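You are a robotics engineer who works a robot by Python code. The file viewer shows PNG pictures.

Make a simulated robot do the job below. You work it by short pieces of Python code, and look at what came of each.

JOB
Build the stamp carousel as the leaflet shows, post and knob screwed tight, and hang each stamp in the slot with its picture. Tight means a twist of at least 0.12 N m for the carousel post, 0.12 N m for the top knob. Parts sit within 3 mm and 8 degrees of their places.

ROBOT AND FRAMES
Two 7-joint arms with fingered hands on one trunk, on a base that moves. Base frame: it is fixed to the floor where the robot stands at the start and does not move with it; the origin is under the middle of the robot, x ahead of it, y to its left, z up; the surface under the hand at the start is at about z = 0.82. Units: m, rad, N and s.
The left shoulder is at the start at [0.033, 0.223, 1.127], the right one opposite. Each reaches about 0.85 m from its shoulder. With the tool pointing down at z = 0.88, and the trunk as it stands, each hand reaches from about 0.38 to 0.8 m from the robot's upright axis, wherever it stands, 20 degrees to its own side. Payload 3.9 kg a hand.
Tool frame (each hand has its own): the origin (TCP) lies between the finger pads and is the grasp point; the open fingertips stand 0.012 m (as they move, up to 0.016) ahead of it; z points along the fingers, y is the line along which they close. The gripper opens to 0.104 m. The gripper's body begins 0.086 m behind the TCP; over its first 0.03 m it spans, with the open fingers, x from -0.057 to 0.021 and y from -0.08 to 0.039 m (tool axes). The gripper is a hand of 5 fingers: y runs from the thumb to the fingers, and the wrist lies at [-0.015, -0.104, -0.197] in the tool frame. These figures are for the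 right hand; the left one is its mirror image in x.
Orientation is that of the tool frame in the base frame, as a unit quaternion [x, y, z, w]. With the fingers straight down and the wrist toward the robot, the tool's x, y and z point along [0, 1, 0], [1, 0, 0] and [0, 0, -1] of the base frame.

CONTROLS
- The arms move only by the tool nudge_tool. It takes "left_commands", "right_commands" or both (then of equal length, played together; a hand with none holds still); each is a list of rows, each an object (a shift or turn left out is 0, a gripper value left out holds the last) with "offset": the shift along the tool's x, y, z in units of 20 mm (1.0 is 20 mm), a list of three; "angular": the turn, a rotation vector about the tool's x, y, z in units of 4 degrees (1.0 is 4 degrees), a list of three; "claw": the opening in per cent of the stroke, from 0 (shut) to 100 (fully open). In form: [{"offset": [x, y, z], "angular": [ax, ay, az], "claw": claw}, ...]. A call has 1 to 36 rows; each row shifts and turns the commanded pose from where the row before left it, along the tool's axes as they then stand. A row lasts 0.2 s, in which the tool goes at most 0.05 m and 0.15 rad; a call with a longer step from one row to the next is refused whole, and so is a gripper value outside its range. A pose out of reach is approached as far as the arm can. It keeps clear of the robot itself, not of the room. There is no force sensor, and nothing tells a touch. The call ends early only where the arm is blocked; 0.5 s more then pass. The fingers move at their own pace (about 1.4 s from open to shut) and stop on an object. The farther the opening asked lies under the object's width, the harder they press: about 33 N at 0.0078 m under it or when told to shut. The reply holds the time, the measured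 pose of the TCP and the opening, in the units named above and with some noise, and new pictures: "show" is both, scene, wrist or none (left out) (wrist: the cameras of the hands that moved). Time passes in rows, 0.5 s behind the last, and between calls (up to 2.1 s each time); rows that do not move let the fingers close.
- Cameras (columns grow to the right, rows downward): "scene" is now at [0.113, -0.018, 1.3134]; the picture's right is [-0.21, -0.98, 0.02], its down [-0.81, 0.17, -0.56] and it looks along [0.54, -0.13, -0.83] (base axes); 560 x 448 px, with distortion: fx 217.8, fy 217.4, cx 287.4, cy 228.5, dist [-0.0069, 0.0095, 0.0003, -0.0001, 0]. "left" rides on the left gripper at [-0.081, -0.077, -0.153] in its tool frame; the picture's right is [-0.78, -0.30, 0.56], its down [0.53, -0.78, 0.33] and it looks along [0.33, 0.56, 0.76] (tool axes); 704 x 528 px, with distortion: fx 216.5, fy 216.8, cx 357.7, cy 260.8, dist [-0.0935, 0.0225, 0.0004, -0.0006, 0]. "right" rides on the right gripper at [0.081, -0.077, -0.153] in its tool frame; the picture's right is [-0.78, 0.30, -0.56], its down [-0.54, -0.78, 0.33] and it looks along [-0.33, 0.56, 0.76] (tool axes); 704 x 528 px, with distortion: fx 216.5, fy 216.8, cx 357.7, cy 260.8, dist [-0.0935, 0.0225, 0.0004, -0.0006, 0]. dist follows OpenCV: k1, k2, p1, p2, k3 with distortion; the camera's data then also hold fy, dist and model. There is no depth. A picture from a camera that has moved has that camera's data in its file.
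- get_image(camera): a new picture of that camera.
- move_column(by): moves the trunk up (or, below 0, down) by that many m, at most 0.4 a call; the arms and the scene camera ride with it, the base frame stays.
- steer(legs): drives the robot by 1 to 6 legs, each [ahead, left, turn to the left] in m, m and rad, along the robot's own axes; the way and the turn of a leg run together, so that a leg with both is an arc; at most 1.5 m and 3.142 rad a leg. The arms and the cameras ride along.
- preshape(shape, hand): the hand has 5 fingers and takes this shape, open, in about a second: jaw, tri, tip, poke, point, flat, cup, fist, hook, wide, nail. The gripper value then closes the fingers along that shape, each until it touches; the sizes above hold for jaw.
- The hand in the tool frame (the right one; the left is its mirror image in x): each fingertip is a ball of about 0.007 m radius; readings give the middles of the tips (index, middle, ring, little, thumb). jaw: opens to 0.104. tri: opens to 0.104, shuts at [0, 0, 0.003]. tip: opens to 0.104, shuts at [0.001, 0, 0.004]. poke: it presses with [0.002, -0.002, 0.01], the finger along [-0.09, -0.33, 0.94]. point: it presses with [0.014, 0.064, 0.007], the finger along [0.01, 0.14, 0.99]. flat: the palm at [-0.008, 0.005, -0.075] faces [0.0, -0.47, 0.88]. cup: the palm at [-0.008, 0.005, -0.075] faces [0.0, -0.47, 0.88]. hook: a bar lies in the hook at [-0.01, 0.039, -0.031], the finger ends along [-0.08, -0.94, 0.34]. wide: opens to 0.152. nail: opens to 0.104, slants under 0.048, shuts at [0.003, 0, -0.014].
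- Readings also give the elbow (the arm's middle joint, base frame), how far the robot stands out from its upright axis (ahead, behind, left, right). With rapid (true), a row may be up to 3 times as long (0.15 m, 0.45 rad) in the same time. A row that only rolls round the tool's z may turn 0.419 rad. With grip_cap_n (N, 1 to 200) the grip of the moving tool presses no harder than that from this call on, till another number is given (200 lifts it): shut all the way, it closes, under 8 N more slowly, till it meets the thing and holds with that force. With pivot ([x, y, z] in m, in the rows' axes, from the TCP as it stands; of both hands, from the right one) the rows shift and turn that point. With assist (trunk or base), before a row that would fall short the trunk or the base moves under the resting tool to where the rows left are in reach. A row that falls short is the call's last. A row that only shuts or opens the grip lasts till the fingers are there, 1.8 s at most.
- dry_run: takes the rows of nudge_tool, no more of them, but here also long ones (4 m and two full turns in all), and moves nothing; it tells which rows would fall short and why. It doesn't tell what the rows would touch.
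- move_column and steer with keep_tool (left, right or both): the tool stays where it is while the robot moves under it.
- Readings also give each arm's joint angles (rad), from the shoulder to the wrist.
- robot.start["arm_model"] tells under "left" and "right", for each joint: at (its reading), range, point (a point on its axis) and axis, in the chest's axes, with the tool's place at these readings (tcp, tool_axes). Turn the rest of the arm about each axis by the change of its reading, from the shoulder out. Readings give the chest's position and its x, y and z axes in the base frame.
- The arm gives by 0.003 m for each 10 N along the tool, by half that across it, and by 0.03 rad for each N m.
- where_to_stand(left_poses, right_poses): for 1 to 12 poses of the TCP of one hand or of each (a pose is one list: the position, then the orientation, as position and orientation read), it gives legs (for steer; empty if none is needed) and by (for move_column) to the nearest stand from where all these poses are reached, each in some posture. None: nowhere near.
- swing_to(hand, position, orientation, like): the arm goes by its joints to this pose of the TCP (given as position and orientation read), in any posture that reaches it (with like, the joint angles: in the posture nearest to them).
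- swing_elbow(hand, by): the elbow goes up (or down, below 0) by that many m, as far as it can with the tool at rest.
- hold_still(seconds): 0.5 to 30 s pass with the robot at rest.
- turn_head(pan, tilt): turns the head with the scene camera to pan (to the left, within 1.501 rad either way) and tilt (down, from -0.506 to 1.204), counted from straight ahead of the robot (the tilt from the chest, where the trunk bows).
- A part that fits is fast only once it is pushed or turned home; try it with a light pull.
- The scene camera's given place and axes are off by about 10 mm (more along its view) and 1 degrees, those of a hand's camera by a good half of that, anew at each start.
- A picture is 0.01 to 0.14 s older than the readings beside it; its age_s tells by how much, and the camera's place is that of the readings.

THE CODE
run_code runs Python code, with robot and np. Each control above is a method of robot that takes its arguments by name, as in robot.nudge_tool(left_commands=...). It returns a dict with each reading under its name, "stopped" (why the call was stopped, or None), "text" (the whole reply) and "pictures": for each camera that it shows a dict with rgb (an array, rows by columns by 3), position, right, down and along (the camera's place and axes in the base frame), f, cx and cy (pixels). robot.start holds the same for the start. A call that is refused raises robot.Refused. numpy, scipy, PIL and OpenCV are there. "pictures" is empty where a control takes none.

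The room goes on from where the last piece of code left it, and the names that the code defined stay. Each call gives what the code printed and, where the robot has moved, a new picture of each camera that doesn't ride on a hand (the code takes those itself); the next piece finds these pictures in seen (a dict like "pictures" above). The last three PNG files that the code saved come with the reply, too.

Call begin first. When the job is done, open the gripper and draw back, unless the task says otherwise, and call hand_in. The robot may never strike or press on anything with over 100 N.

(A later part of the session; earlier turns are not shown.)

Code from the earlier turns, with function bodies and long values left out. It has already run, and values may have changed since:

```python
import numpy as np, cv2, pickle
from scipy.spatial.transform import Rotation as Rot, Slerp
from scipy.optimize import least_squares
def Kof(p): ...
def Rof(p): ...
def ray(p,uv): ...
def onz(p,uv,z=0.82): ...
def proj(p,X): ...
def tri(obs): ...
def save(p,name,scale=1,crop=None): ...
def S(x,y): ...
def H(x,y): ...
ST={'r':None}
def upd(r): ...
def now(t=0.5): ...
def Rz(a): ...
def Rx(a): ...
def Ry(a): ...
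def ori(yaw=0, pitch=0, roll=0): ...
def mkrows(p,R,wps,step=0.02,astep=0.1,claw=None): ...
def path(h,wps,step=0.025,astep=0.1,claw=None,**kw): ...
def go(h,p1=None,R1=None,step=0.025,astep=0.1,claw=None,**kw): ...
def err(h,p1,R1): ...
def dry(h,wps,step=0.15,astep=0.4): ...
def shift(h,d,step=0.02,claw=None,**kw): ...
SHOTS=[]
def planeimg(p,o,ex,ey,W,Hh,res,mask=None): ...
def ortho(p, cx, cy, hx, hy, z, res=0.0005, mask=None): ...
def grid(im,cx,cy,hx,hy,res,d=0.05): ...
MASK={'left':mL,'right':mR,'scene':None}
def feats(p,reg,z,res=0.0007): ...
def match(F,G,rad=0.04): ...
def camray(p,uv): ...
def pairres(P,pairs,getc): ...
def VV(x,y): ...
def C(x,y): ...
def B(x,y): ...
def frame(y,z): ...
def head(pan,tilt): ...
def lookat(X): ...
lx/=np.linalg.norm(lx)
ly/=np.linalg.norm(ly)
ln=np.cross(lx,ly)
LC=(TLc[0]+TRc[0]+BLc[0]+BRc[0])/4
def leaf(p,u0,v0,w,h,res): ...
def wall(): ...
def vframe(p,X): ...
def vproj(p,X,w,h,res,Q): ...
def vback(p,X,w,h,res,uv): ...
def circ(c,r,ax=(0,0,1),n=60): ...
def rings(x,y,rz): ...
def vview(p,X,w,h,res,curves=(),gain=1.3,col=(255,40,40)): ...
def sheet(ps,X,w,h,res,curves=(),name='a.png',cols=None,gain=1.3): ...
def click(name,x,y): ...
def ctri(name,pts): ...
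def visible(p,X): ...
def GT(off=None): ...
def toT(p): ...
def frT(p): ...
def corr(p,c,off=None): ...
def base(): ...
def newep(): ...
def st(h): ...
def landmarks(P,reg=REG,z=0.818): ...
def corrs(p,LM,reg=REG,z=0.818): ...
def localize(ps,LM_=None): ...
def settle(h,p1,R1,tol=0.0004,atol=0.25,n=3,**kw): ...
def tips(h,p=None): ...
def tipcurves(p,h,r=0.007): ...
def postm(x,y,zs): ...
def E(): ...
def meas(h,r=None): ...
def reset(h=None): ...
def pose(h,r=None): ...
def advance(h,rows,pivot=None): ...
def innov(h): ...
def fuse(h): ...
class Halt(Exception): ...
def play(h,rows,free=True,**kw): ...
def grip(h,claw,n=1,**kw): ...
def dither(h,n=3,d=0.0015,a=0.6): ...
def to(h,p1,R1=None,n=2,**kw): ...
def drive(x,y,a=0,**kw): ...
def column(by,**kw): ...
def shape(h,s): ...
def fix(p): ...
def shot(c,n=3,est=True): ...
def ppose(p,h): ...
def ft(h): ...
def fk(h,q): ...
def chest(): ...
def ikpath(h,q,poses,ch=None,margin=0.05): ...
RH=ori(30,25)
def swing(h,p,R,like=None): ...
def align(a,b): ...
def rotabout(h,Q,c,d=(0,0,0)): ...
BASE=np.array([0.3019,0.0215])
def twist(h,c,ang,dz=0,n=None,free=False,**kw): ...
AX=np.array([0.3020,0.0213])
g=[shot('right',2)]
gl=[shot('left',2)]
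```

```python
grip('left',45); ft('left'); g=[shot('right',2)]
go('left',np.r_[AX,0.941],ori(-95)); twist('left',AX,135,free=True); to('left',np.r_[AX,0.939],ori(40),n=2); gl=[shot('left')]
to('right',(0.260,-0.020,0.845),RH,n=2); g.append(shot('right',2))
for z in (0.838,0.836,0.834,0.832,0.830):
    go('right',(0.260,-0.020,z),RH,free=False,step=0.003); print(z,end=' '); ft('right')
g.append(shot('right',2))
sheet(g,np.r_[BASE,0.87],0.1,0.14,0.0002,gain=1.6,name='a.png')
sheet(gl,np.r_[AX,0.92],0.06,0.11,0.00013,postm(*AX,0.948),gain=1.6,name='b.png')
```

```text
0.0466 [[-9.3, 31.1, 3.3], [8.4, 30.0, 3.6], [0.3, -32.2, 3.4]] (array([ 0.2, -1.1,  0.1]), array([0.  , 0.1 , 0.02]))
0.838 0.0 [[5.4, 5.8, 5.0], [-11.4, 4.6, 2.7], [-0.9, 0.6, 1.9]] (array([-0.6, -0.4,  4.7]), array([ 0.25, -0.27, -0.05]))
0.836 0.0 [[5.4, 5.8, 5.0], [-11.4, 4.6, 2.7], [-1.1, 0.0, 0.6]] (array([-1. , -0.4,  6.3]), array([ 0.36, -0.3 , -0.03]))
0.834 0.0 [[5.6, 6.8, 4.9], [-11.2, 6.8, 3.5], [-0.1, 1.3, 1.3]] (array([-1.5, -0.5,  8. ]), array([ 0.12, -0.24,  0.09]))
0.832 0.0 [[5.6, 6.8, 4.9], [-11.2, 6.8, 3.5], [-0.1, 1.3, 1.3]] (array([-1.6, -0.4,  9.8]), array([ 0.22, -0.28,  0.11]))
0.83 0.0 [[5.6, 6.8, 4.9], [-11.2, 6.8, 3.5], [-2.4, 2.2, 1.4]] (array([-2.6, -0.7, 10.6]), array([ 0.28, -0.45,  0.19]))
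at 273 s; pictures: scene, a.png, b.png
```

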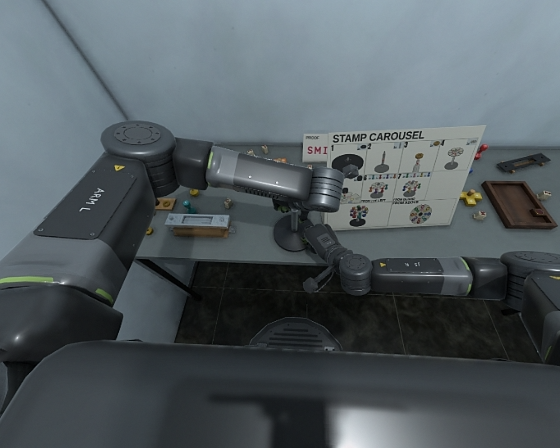

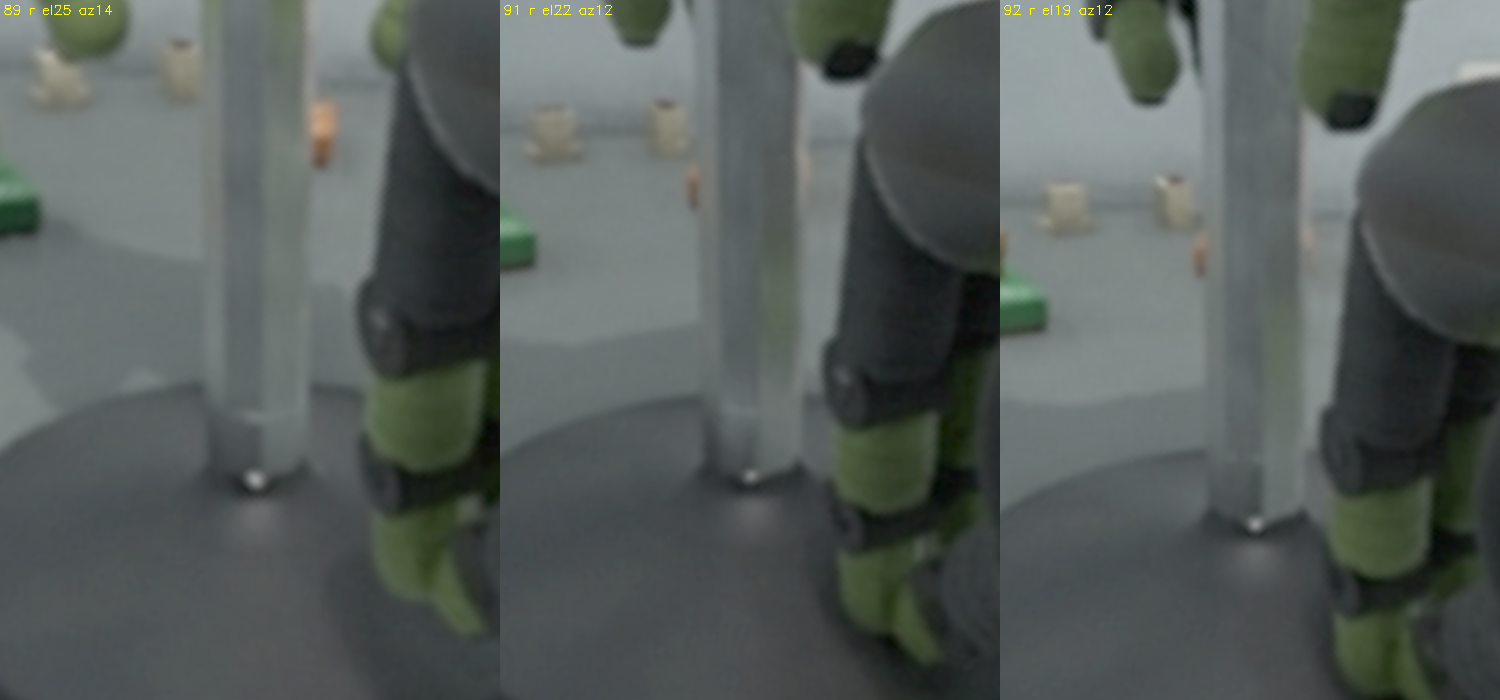

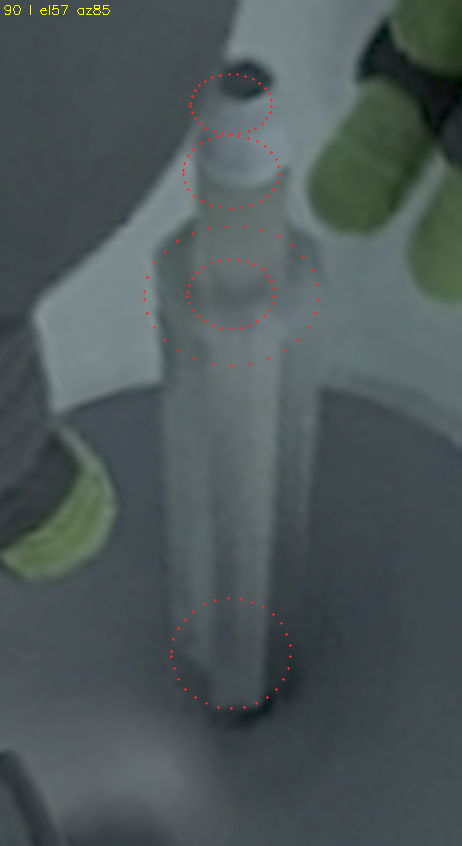

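```python
go('right',(0.260,-0.020,0.839),RH,free=False,step=0.003); ft('right')
def down(h,zmin,step=0.0015,thr=1.8,d=(0,0,-1)):
    d=np.array(d,float); n=0
    while pose(h)[0][2]>zmin+1e-6:
        shift(h,d*min(step,pose(h)[0][2]-zmin),free=False); e=innov(h)[0]; print(round(pose(h)[0][2],4),e,end=' | ')
        n=n+1 if e[2]>thr else 0
        if n>=2 or e[2]>thr+1.2: print('contact'); return True
    print(); return False
gl=[shot('left')]
twist('left',AX,-90,free=True); to('left',np.r_[AX,0.939],ori(-50),n=2); gl.append(shot('left'))
twist('left',AX,-45,free=True); to('left',np.r_[AX,0.939],ori(-95),n=2); gl.append(shot('left'))
sheet(gl,np.r_[AX,0.955],0.04,0.06,0.00008,postm(*AX,0.948),gain=1.6,name='b.png')
```

```text
0.0 [[5.6, 6.8, 4.9], [-11.2, 6.8, 3.5], [-1.5, 0.4, 2.1]] (array([-1.8,  0.1,  3.2]), array([0.1 , 0.03, 0.03]))
at 288 s; pictures: scene, b.png
```

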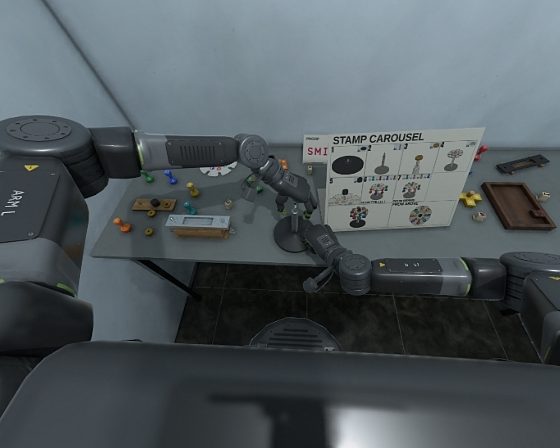

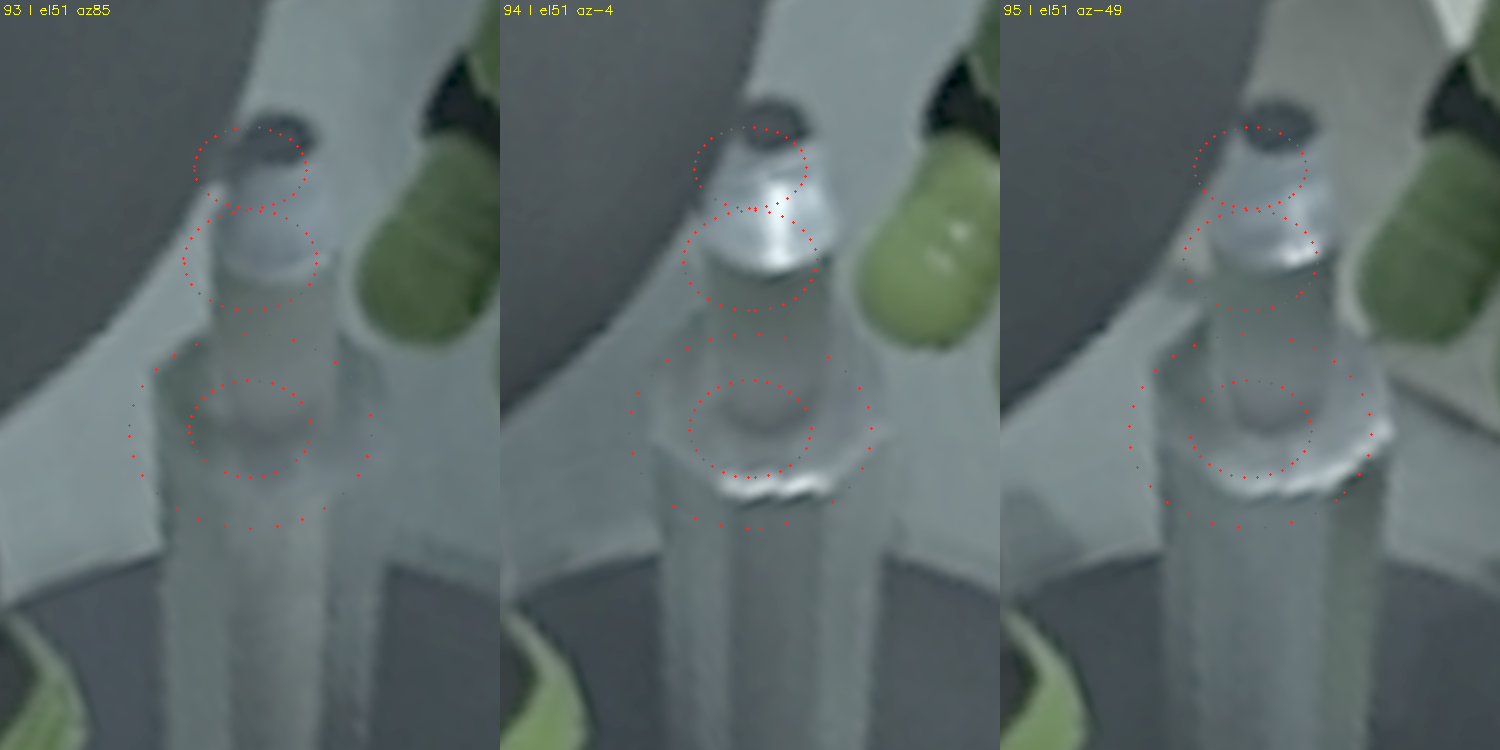

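```python
HS=[];HR=[];ENDS=[]
def stroke(z,cap=12,ang=135,y0=40,op=42,feed=0.0005,parts=3,AX_=None):
    ax=AX if AX_ is None else AX_
    grip('left',op,grip_cap_n=cap)
    y=np.degrees(np.arctan2(pose('left')[1][1,1],pose('left')[1][0,1]))
    twist('left',ax,y0-y,free=True); to('left',np.r_[ax,z],ori(y0),n=1)
    HS.append(shot('left',2)); HR.append(shot('right',2))
    grip('left',0,grip_cap_n=cap); ft('left')
    for k in range(parts):
        twist('left',ax,-ang/parts,-feed/parts); ft('left')
    ENDS.append(shot('left',2)); print('right',innov('right'))
for i in range(2): stroke(0.939)
grip('left',42); twist('left',AX,135,free=True); to('left',np.r_[AX,0.939],ori(40),n=1); HS.append(shot('left',2)); HR.append(shot('right',2))
sheet(HS+ENDS,np.r_[AX,0.955],0.03,0.06,0.0001,postm(*AX,0.948),gain=1.6,name='a.png')
sheet(HR,np.r_[BASE,0.85],0.04,0.04,0.0001,gain=1.8,name='b.png')
```

```text
0.0127 [[-9.1, 12.3, 4.2], [9.2, 10.6, 2.8], [-0.1, -16.4, 3.3]] (array([-0.4,  0.5, -0.7]), array([-0.33,  0.09, -0.02]))
0.0109 [[-8.8, 12.1, 5.0], [9.5, 11.4, 3.8], [-0.6, -16.1, 3.3]] (array([-0.1,  0.4, -0.1]), array([-0.16, -0.02, -0.29]))
0.0119 [[-9.3, 13.0, 5.4], [8.3, 11.8, 3.8], [-0.4, -15.5, 2.5]] (array([-0.4,  0.5,  0.1]), array([-0.34, -0.33,  0.12]))
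0.0116 [[-8.7, 12.3, 4.3], [8.3, 11.8, 3.8], [1.3, -14.9, 3.1]] (array([-0. ,  0.4,  0.3]), array([-0.3 , -0.38,  0.38]))
right (array([-1.7, -0.5,  1.9]), array([0.1 , 0.12, 0.2 ]))
0.015 [[-9.2, 11.5, 4.9], [8.4, 12.6, 4.5], [0.0, -18.8, 2.7]] (array([ 0.1,  1.4, -0.3]), array([0.03, 0.11, 0.14]))
0.0125 [[-8.3, 13.4, 3.6], [8.6, 10.0, 4.0], [-1.1, -16.2, 3.0]] (array([ 0.1,  1.2, -0. ]), array([0.14, 0.18, 0.12]))
0.013 [[-8.3, 13.4, 3.6], [8.2, 11.0, 3.3], [0.8, -16.9, 3.4]] (array([ 1.1, -0. , -0.7]), array([-0.3 , -0.17,  0.35]))
0.0127 [[-8.8, 11.4, 4.3], [8.8, 10.1, 4.1], [0.8, -16.9, 3.4]] (array([ 0.7, -0.7,  1. ]), array([-0.44, -0.17,  0.13]))
right (array([-1.1,  0.5,  1.2]), array([0.03, 0.17, 0.03]))
at 333 s; pictures: scene, a.png, b.png
```

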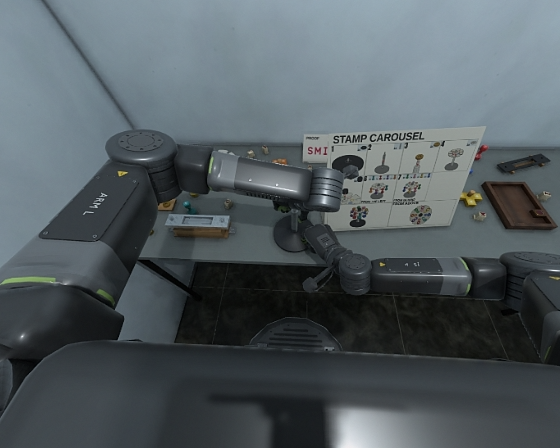

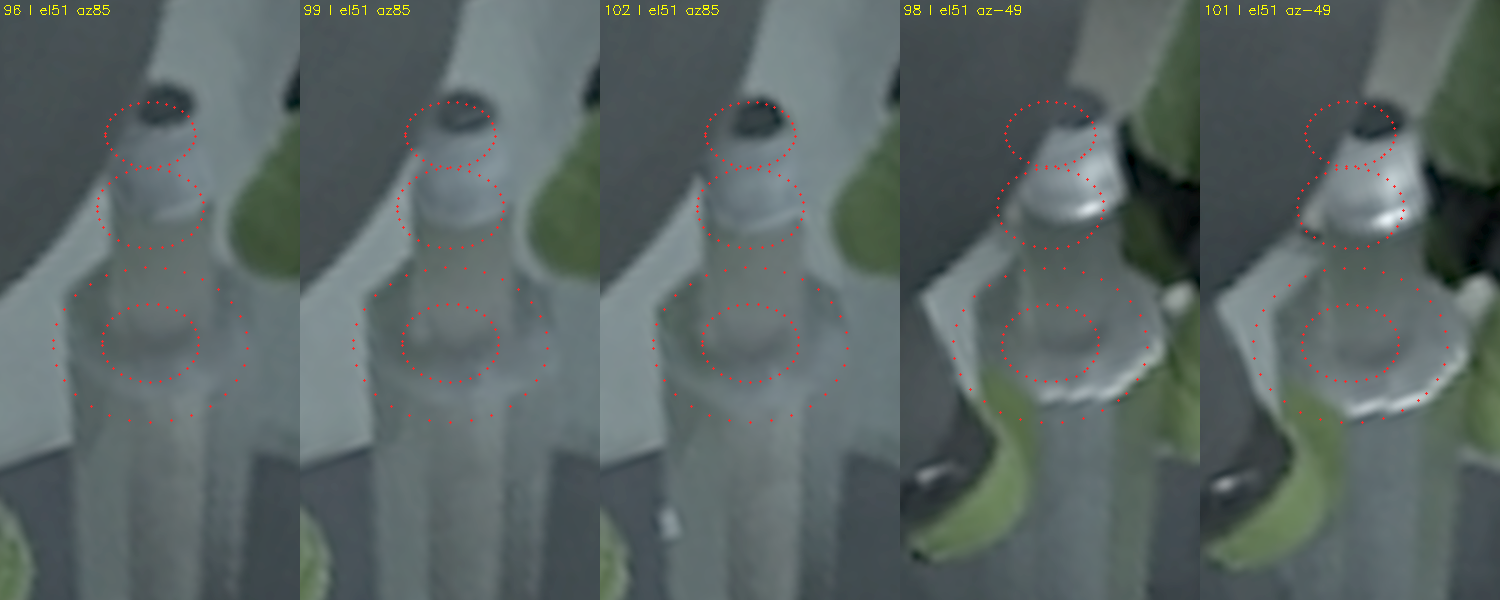

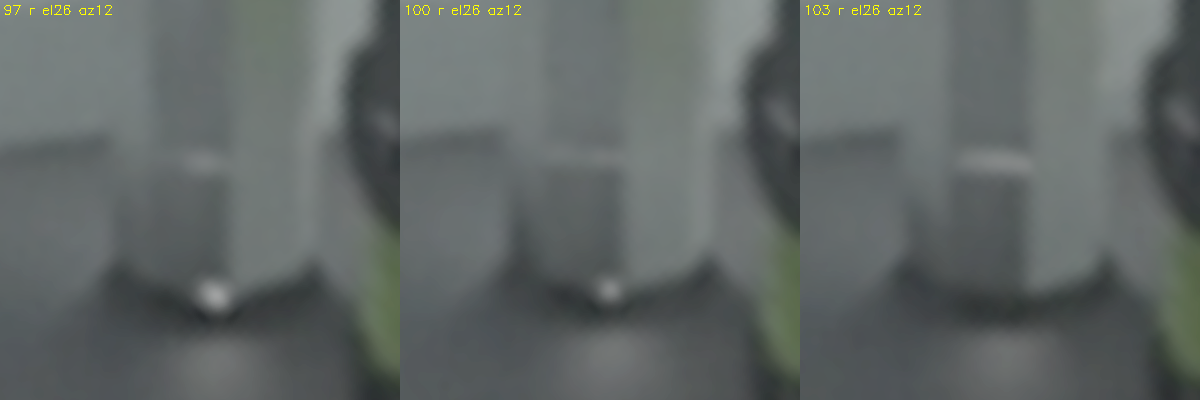

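```python
shift('right',(0,0,-0.0015),free=False); ft('right')
HS=HS[-1:];HR=HR[-1:];ENDS=[]
for i in range(2): stroke(0.9375)
grip('left',42); twist('left',AX,135,free=True); to('left',np.r_[AX,0.9375],ori(40),n=1); HS.append(shot('left',2)); HR.append(shot('right',2))
sheet(HS[1:]+ENDS,np.r_[AX,0.955],0.03,0.06,0.0001,postm(*AX,0.948),gain=1.6,name='a.png')
sheet(HR[1:],np.r_[BASE,0.85],0.04,0.04,0.0001,gain=1.8,name='b.png')
```

```text
0.0 [[5.5, 5.6, 5.6], [-10.8, 7.5, 4.3], [-1.7, 2.2, 0.3]] (array([-1.1,  0.7,  2.6]), array([0.1 , 0.03, 0.03]))
0.0137 [[-9.3, 12.2, 5.1], [8.1, 12.2, 4.2], [-0.2, -17.4, 3.6]] (array([ 1.1,  0.6, -0.5]), array([-0.25, -0.05, -0.02]))
0.0129 [[-8.1, 11.5, 3.7], [8.1, 12.2, 4.2], [0.6, -17.2, 3.4]] (array([ 0.4, -1.1, -1.6]), array([ 0.18, -0.14, -0.13]))
0.0131 [[-8.1, 11.5, 3.7], [9.1, 11.4, 3.8], [0.0, -16.2, 3.0]] (array([ 0. , -1.2, -1.5]), array([-0.04, -0.16, -0.1 ]))
0.0139 [[-9.1, 12.2, 4.4], [9.7, 11.6, 4.2], [0.0, -16.2, 3.0]] (array([-0.7, -0.7,  1. ]), array([-0.2 , -0.26, -0.21]))
right (array([-1. ,  0.6,  2.5]), array([ 0.23, -0.19,  0.28]))
0.0141 [[-8.6, 11.4, 3.6], [9.2, 12.5, 3.5], [-1.0, -17.4, 3.5]] (array([ 0.4,  0.1, -0.1]), array([-0.  ,  0.  , -0.18]))
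0.0119 [[-8.6, 11.4, 3.6], [7.4, 11.9, 3.5], [-1.9, -16.1, 2.7]] (array([ 0.2, -0.4,  0.4]), array([ 0.09, -0.07, -0.29]))
0.0132 [[-8.6, 11.4, 3.6], [9.2, 12.0, 2.7], [-1.9, -16.1, 2.7]] (array([-1. ,  0.4,  0.1]), array([ 0.1 ,  0.06, -0.1 ]))
0.0134 [[-8.6, 11.4, 3.6], [10.1, 12.4, 4.2], [0.3, -15.2, 2.5]] (array([-2.1, -0.5,  0.5]), array([-0.16,  0.33,  0.13]))
right (array([0. , 0.7, 3.6]), array([ 0.26, -0.17,  0.13]))
at 372 s; pictures: scene, a.png, b.png
```

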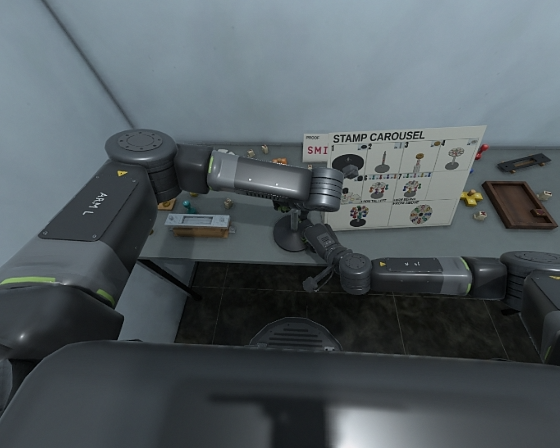

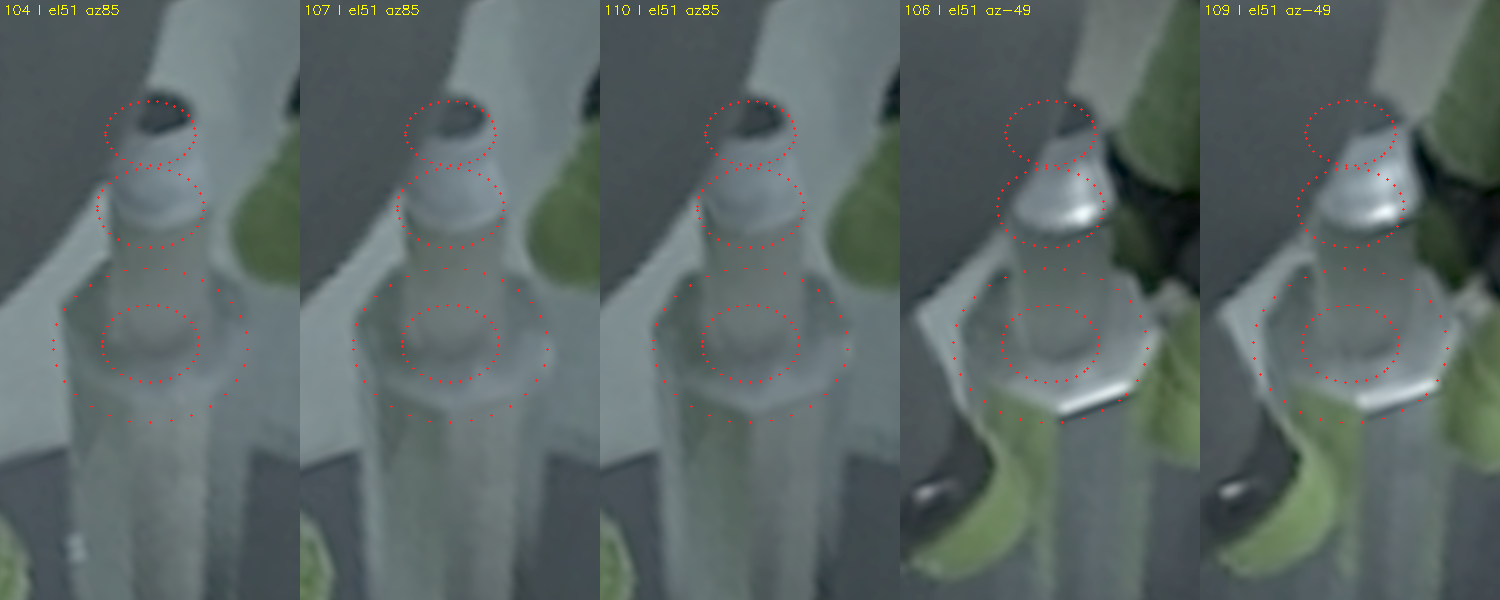

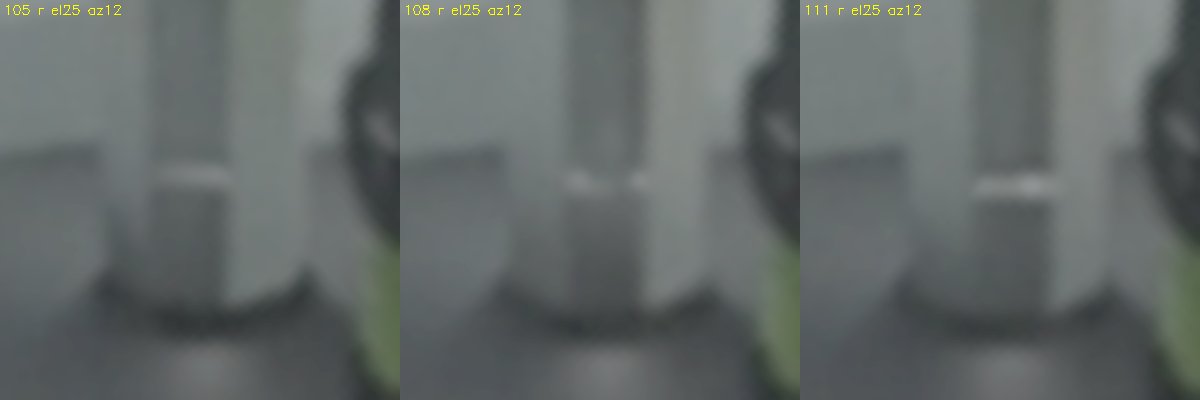

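```python
def kstroke(z,cap=12,ang=135,y0=40,op=42,feed=0.0005,da=7.5,X=None,w=0.03,hh=0.004,cam='right',AX_=None):
    ax=AX if AX_ is None else AX_
    grip('left',op,grip_cap_n=cap)
    y=np.degrees(np.arctan2(pose('left')[1][1,1],pose('left')[1][0,1]))
    twist('left',ax,y0-y,free=True); to('left',np.r_[ax,z],ori(y0),n=1)
    HS.append(shot('left',2)); HR.append(shot('right',2))
    grip('left',0,grip_cap_n=cap); ft('left')
    n=int(round(ang/da)); K=[]; I=[]
    for k in range(n):
        twist('left',ax,-ang/n,-feed/n); p=shot(cam,1); SHOTS.pop(); K.append(p)
        f=np.array(ST['r']['left_fingertips'])*1000; I.append([innov('left')[1][2],f[4,0],(f[0,0]+f[1,0])/2,innov('right')[0][2]])
    print(np.array(I).T.round(1))
    return K
def kymo(K,X,w=0.03,hh=0.004,res=0.0001):
    ex,ey,d=vframe(K[0],X)
    ims=[planeimg(p,np.array(X)-ex*w/2-ey*hh/2,ex,ey,int(w/res),int(hh/res),res)[0].astype(float) for p in K]
    A=np.vstack([np.repeat(i.mean(0,keepdims=True),30,0) for i in ims]); lo,hi=np.percentile(A,[1,99])
    return np.clip((A-lo)/(hi-lo)*255,0,255).astype(np.uint8)
HS=[];HR=[]
K1=kstroke(0.937); K2=kstroke(0.9365)
save(np.hstack([kymo(K,np.r_[BASE,0.885],hh=0.01) for K in (K1,K2)]),'a.png',1.5)
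sheet([HR[0],HR[1],K2[-1]],np.r_[BASE,0.85],0.04,0.04,0.0001,gain=1.8,name='b.png')
```

```text
0.0118 [[-8.8, 10.5, 4.3], [8.4, 11.6, 3.8], [-0.8, -16.8, 2.8]] (array([ 1. ,  0.5, -1.2]), array([ 0.25,  0.05, -0.02]))
[[ 0.  -0.  -0.1  0.   0.  -0.   0.1  0.2  0.2  0.   0.1  0.4 -0.   0.4  0.2  0.2  0.1  0.1]
 [-0.8 -0.8 -0.8 -0.8 -1.3 -1.3 -1.3 -1.2 -1.2 -1.2 -0.8 -0.4 -0.4 -1.5 -0.1 -0.1  0.1  0.1]
 [ 0.   0.  -0.2  0.1 -0.8 -0.4  0.2  0.1  0.2 -0.3 -0.3  0.   0.   0.   0.   0.6  0.6  0.6]
 [ 3.6  3.6  3.6  3.6  3.6  3.6  3.6  3.6  3.6  3.5  3.5  3.5  3.5  3.5  3.6  3.5  3.6  3.6]]
0.0119 [[-9.6, 10.6, 5.7], [8.5, 13.0, 4.2], [-0.3, -15.6, 3.2]] (array([ 1. , -0.1, -0.2]), array([-0.11,  0.03, -0.02]))
[[-0.1  0.1  0.  -0.   0.3 -0.1  0.  -0.2  0.3  0.2 -0.1 -0.1 -0.   0.   0.   0.1 -0.  -0.2]
 [-0.3 -0.5  0.9  0.9  0.9  0.9  0.9  0.9  0.9  0.9 -1.6  0.   0.   0.   0.   0.   0.   0. ]
 [-0.5 -0.5 -0.6 -1.2  0.2 -0.7 -0.7  0.1 -0.8 -0.3 -0.2 -0.5 -0.2 -0.2 -0.2 -0.2 -0.2 -0.5]
 [ 3.5  3.6  3.6  3.6  3.6  3.6  3.6  3.5  3.6  3.6  3.6  3.6  3.5  3.6  3.6  3.6  3.6  3.6]]
at 420 s; pictures: scene, a.png, b.png
```

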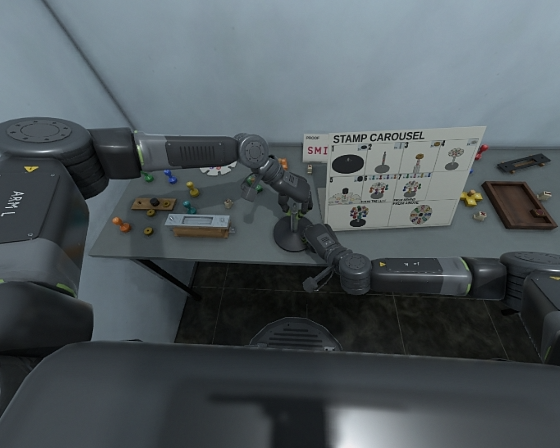

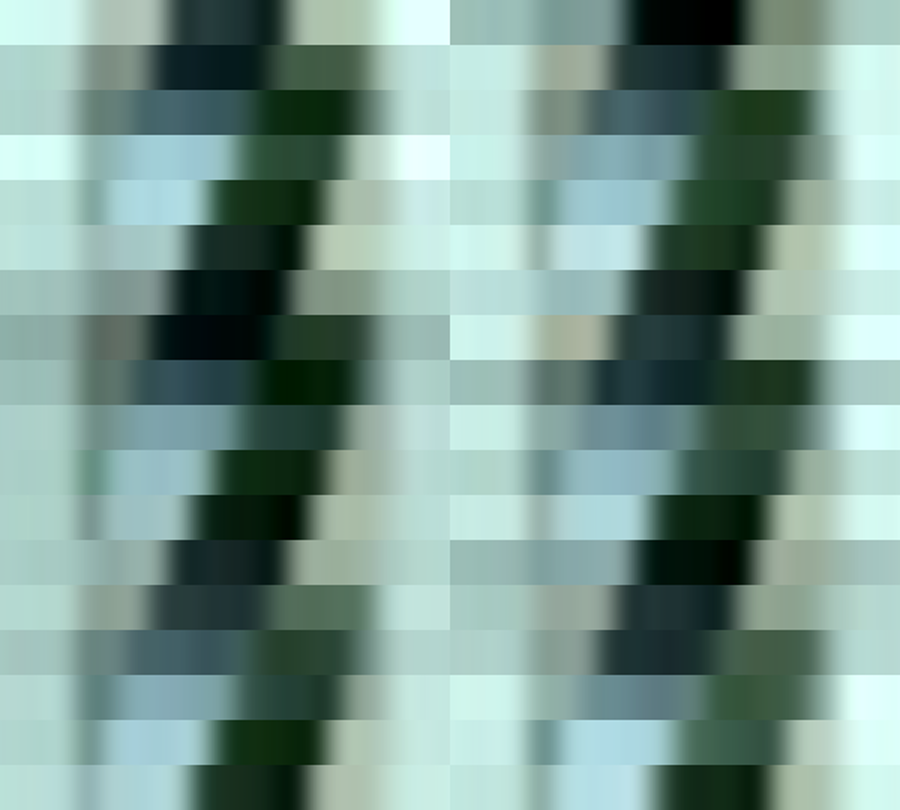

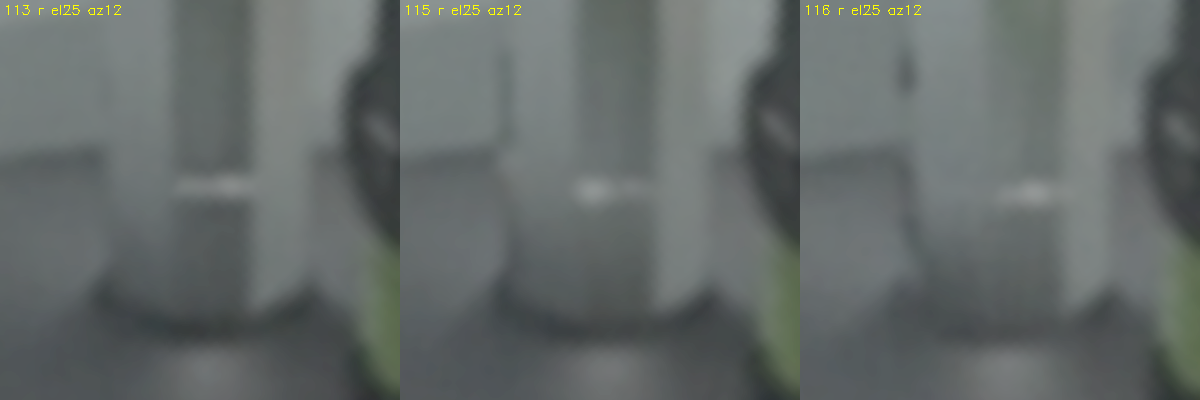

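```python
HS=[];HR=[]
K1=kstroke(0.936); K2=kstroke(0.9355)
save(np.hstack([kymo(K,np.r_[BASE,0.885],hh=0.01) for K in (K1,K2)]),'a.png',1.2)
sheet([HR[0],HR[1],K2[-1]],np.r_[BASE,0.85],0.04,0.04,0.0001,gain=1.8,name='b.png')
```

```text
0.0113 [[-9.2, 11.7, 4.3], [9.6, 15.0, 4.3], [0.2, -15.4, 2.4]] (array([-0.4, -1.2, -0.3]), array([-0.06, -0.22, -0.34]))
[[-0.1 -0.  -0.2  0.1 -0.3 -0.   0.1 -0.1 -0.1 -0.1 -0.1  0.1  0.1 -0.1  0.3 -0.  -0.1  0. ]
 [-1.2 -0.1 -1.6 -1.6 -0.7 -0.1  1.   1.   1.   0.   0.9  0.9  0.9  0.6  0.6  0.6  0.4 -0.6]
 [-0.  -0.   0.7  0.7  0.7  0.7  0.7  0.7  0.7 -0.  -0.  -0.  -0.  -0.4 -0.4 -0.4 -0.4 -0.5]
 [ 3.6  3.5  3.5  3.6  3.5  3.5  3.6  3.6  3.5  3.5  3.6  3.6  3.5  3.6  3.6  3.6  3.6  3.6]]
0.0099 [[-9.1, 12.6, 4.0], [9.5, 12.8, 5.3], [-1.0, -14.9, 3.1]] (array([-1.1,  0.3,  1. ]), array([-0.2 , -0.3 , -0.27]))
[[-0.1 -0.1  0.   0.1  0.  -0.1 -0.1  0.  -0.1 -0.2 -0.1  0.  -0.   0.   0.2 -0.4 -0.2 -0.2]
 [-1.  -1.  -1.  -0.8 -0.8 -0.8 -1.  -1.  -1.  -1.  -1.   0.1  0.1 -0.4 -0.4 -1.5 -0.5 -0.8]
 [ 0.2  0.2  0.  -0.2 -0.5  0.  -0.2 -0.1 -0.1  0.1 -0.  -0.  -0.  -0.6  0.1  0.1  0.1  0.1]
 [ 3.6  3.6  3.6  3.6  3.6  3.6  3.6  3.6  3.6  3.6  3.6  3.6  3.6  3.6  3.6  3.6  3.7  3.7]]
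at 474 s; pictures: scene, a.png, b.png
```

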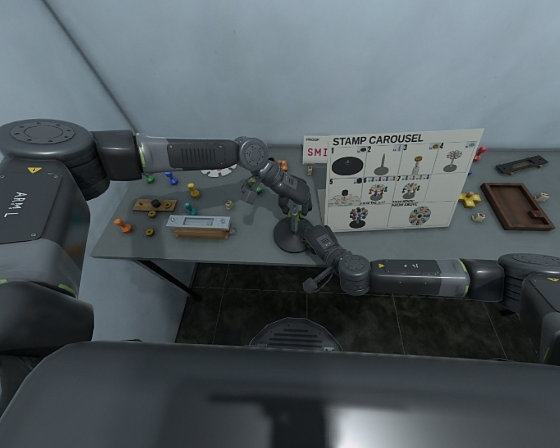

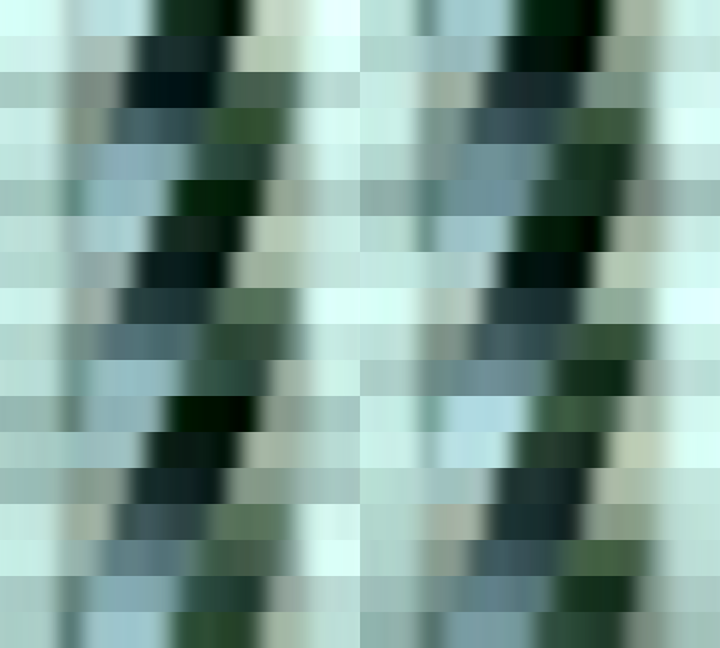

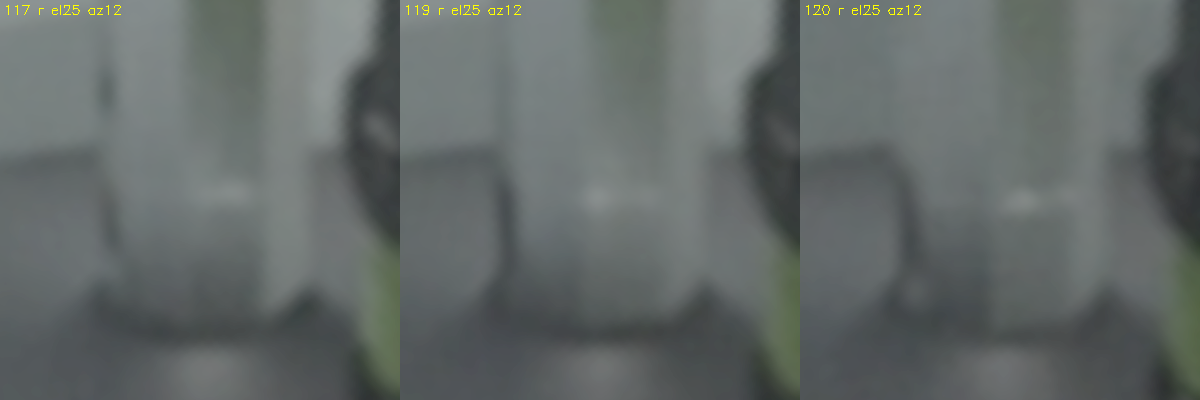

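```python
HS=[];HR=[]
K1=kstroke(0.935,feed=0.0003)
save(np.hstack([kymo(K,np.r_[BASE,0.885],hh=0.01) for K in (K2,K1)]),'a.png',1.2)
sheet([HR[0],K1[-1]],np.r_[BASE,0.85],0.04,0.04,0.0001,gain=1.8,name='b.png')
```

```text
0.0134 [[-9.3, 10.9, 3.7], [9.0, 12.7, 2.9], [0.2, -16.4, 3.9]] (array([ 0.6, -0.4, -1. ]), array([ 0.08, -0.14, -0.02]))
[[ 0.   0.1  0.  -0.   0.3  0.1  0.2  0.3  0.3  0.1  0.1  0.4 -0.1  0.2 -0.2  0.1  0.1  0.1]
 [ 0.2  0.2  0.2  0.2  0.2 -0.8 -0.2 -0.2 -0.2 -0.2 -0.2 -0.2 -0.2 -0.2 -0.2 -0.2 -0.2 -0.2]
 [-0.  -0.5 -0.5 -0.2 -0.3 -0.2 -0.2 -0.2 -0.2  0.2  0.2  0.2  0.2  0.2  0.2  0.2  0.2 -0.1]
 [ 3.6  3.6  3.6  3.6  3.6  3.6  3.6  3.6  3.6  3.6  3.6  3.6  3.6  3.6  3.7  3.7  3.7  3.7]]
at 501 s; pictures: scene, a.png, b.png
```

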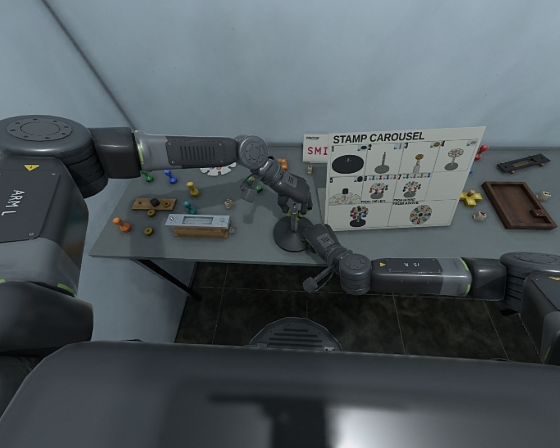

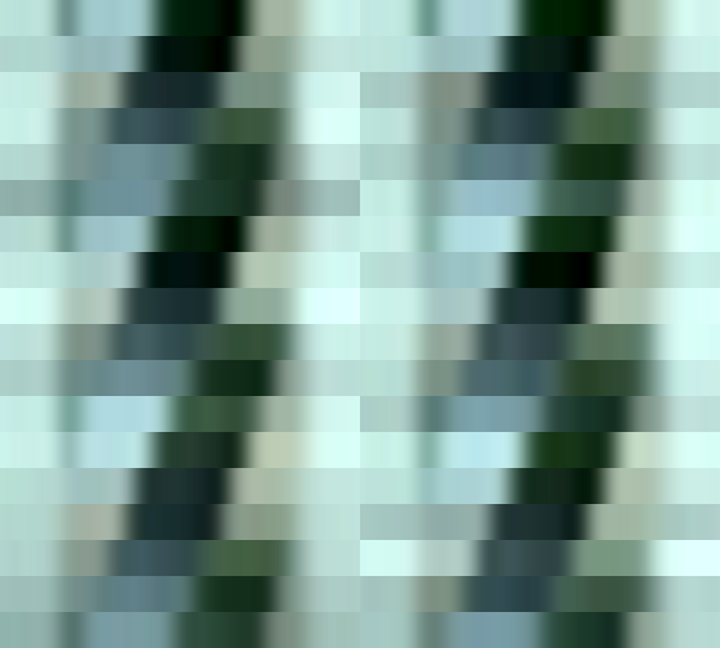

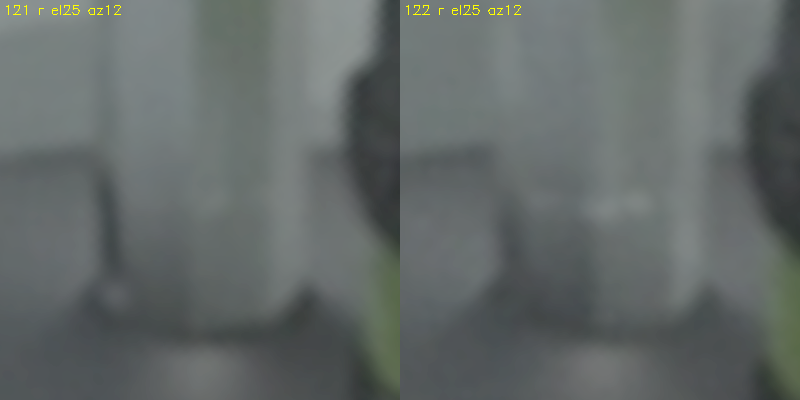

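```python
HS=[];HR=[]
K2=kstroke(0.935,feed=0.0003)
save(np.hstack([kymo(K,np.r_[BASE,0.885],hh=0.01) for K in (K1,K2)]),'a.png',1.2)
sheet([HR[0],K2[-1]],np.r_[BASE,0.85],0.04,0.04,0.0001,gain=1.8,name='b.png')
```

```text
0.013 [[-9.3, 12.6, 4.4], [8.9, 13.4, 4.3], [-0.3, -15.9, 3.2]] (array([ 0.8, -0.9, -0.5]), array([ 0.17,  0.19, -0.18]))
[[ 0.4  0.2  0.2  0.4  0.3  0.2  0.   0.4  0.6  0.1  0.1  0.4  0.6  0.2  0.3  0.2  0.4  0.6]
 [-1.3 -1.3 -1.3 -1.3 -1.3  0.   0.   0.5  0.5 -1.1 -1.1 -1.1 -1.1 -1.1 -1.6 -1.6 -2.8 -1.8]
 [ 0.  -0.7  0.   0.   0.   0.2 -0.5 -0.5 -0.5 -0.5 -0.5 -0.5 -0.5 -0.5 -0.5 -0.7 -0.8 -0.8]
 [ 3.7  3.7  3.7  3.7  3.7  3.7  3.7  3.7  3.7  3.7  3.7  3.7  3.7  3.7  3.7  3.7  3.7  3.7]]
at 526 s; pictures: scene, a.png, b.png
```

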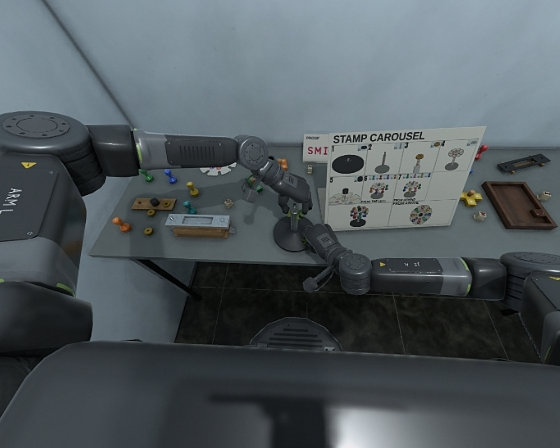

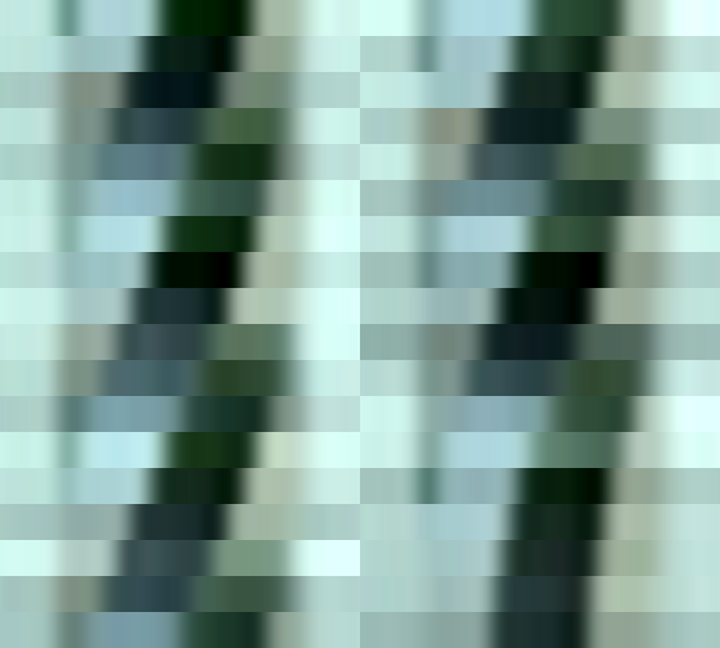

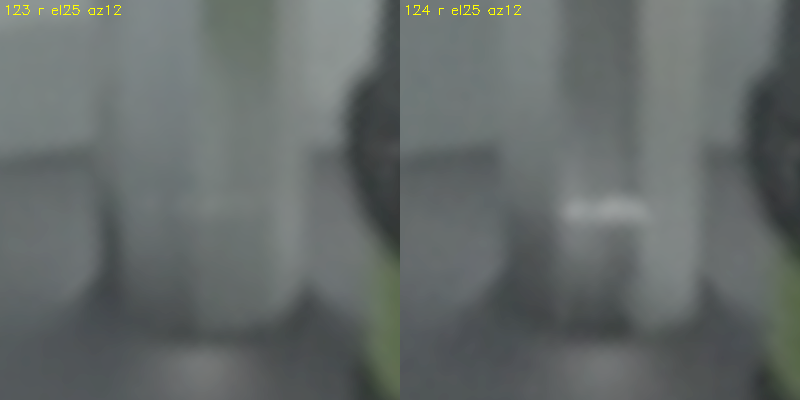

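```python
lib9=r'''
def cast(p,uv):
    d=ray(p,uv); o=p['position']; T=[]
    def pl(n,c):
        t=((np.array(c)-o)@n)/(d@n); t[t<=0]=np.inf; return t
    t=pl(np.array([0,0,1.]),(0,0,0.815)); X=o+d*np.nan_to_num(t,posinf=9)[:,None]; t[(X[:,0]<0.195)]=np.inf; T.append(t)
    t=pl(ln,LC); X=o+d*np.nan_to_num(t,posinf=9)[:,None]-LC; t[(np.abs(X@lx)>0.21)|(np.abs(X@ly)>0.149)]=np.inf; T.append(t)
    T+=[pl(np.array([0,0,1.]),(0,0,0)),pl(np.array([1.,0,0]),(0.76,0,0)),pl(np.array([0,1.,0]),(0,0.71,0)),pl(np.array([0,1.,0]),(0,-1.35,0))]
    return o+d*np.minimum(np.min(T,0),3)[:,None]
def deflect(A,B,h='left',excl=()):
    # motion of the hand from picture B (unloaded) to picture A (loaded)
    ga,gb=[cv2.cvtColor(p['rgb'],cv2.COLOR_RGB2GRAY).astype(np.float32) for p in (A,B)]
    def nrm(g):
        g=np.log(g+10); g=cv2.GaussianBlur(g,(0,0),0.8)-cv2.GaussianBlur(g,(0,0),6); return np.clip(128+g*200,0,255).astype(np.uint8)
    ga,gb=nrm(ga),nrm(gb); m=cv2.erode(MASK[h],np.ones((31,31),np.uint8))
    f=cv2.goodFeaturesToTrack(gb,400,0.03,6,mask=m,blockSize=7)
    f2,s,e=cv2.calcOpticalFlowPyrLK(gb,ga,f,None,winSize=(15,15),maxLevel=2,criteria=(3,50,0.001))
    k=s.ravel()==1; f=f[k,0];f2=f2[k,0]; X=cast(B,f)
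    k=np.ones(len(X),bool)
    for c,r in excl: k&=np.linalg.norm(X[:,:2]-np.array(c)[:2],axis=1)>r
    X=X[k];f2=f2[k];f=f[k]; tp=B['hands'][h][0]
    def res(x):
        Q=Rot.from_rotvec(x[3:]).as_matrix(); return (proj(B,(X-tp-x[:3])@Q+tp)-f2).ravel()
    s=least_squares(res,np.zeros(6),loss='cauchy',f_scale=0.1,x_scale=0.001)
    print('shift mm',(s.x[:3]*1000).round(2),'turn deg',np.degrees(s.x[3:]).round(3),'Nm about z %.3f'%(s.x[5]/0.03),'n',len(X),'med',np.median(np.abs(s.fun)).round(3))
    return s.x
'''
open('lib9.py','w').write(lib9); exec(lib9)
A=shot('left',4); grip('left',42); now(); B_=shot('left',4); now(); C_=shot('left',4)
deflect(A,B_,excl=[(AX,0.09)]); deflect(C_,B_,excl=[(AX,0.09)])
save(B_,'a.png',1.5)
```

```text
shift mm [-0.65  0.52 -0.21] turn deg [-0.019 -0.068  0.827] Nm about z 0.481 n 250 med 0.121
shift mm [0.04 0.02 0.01] turn deg [ 0.002 -0.003  0.004] Nm about z 0.002 n 251 med 0.018
at 529 s; pictures: scene, a.png
```

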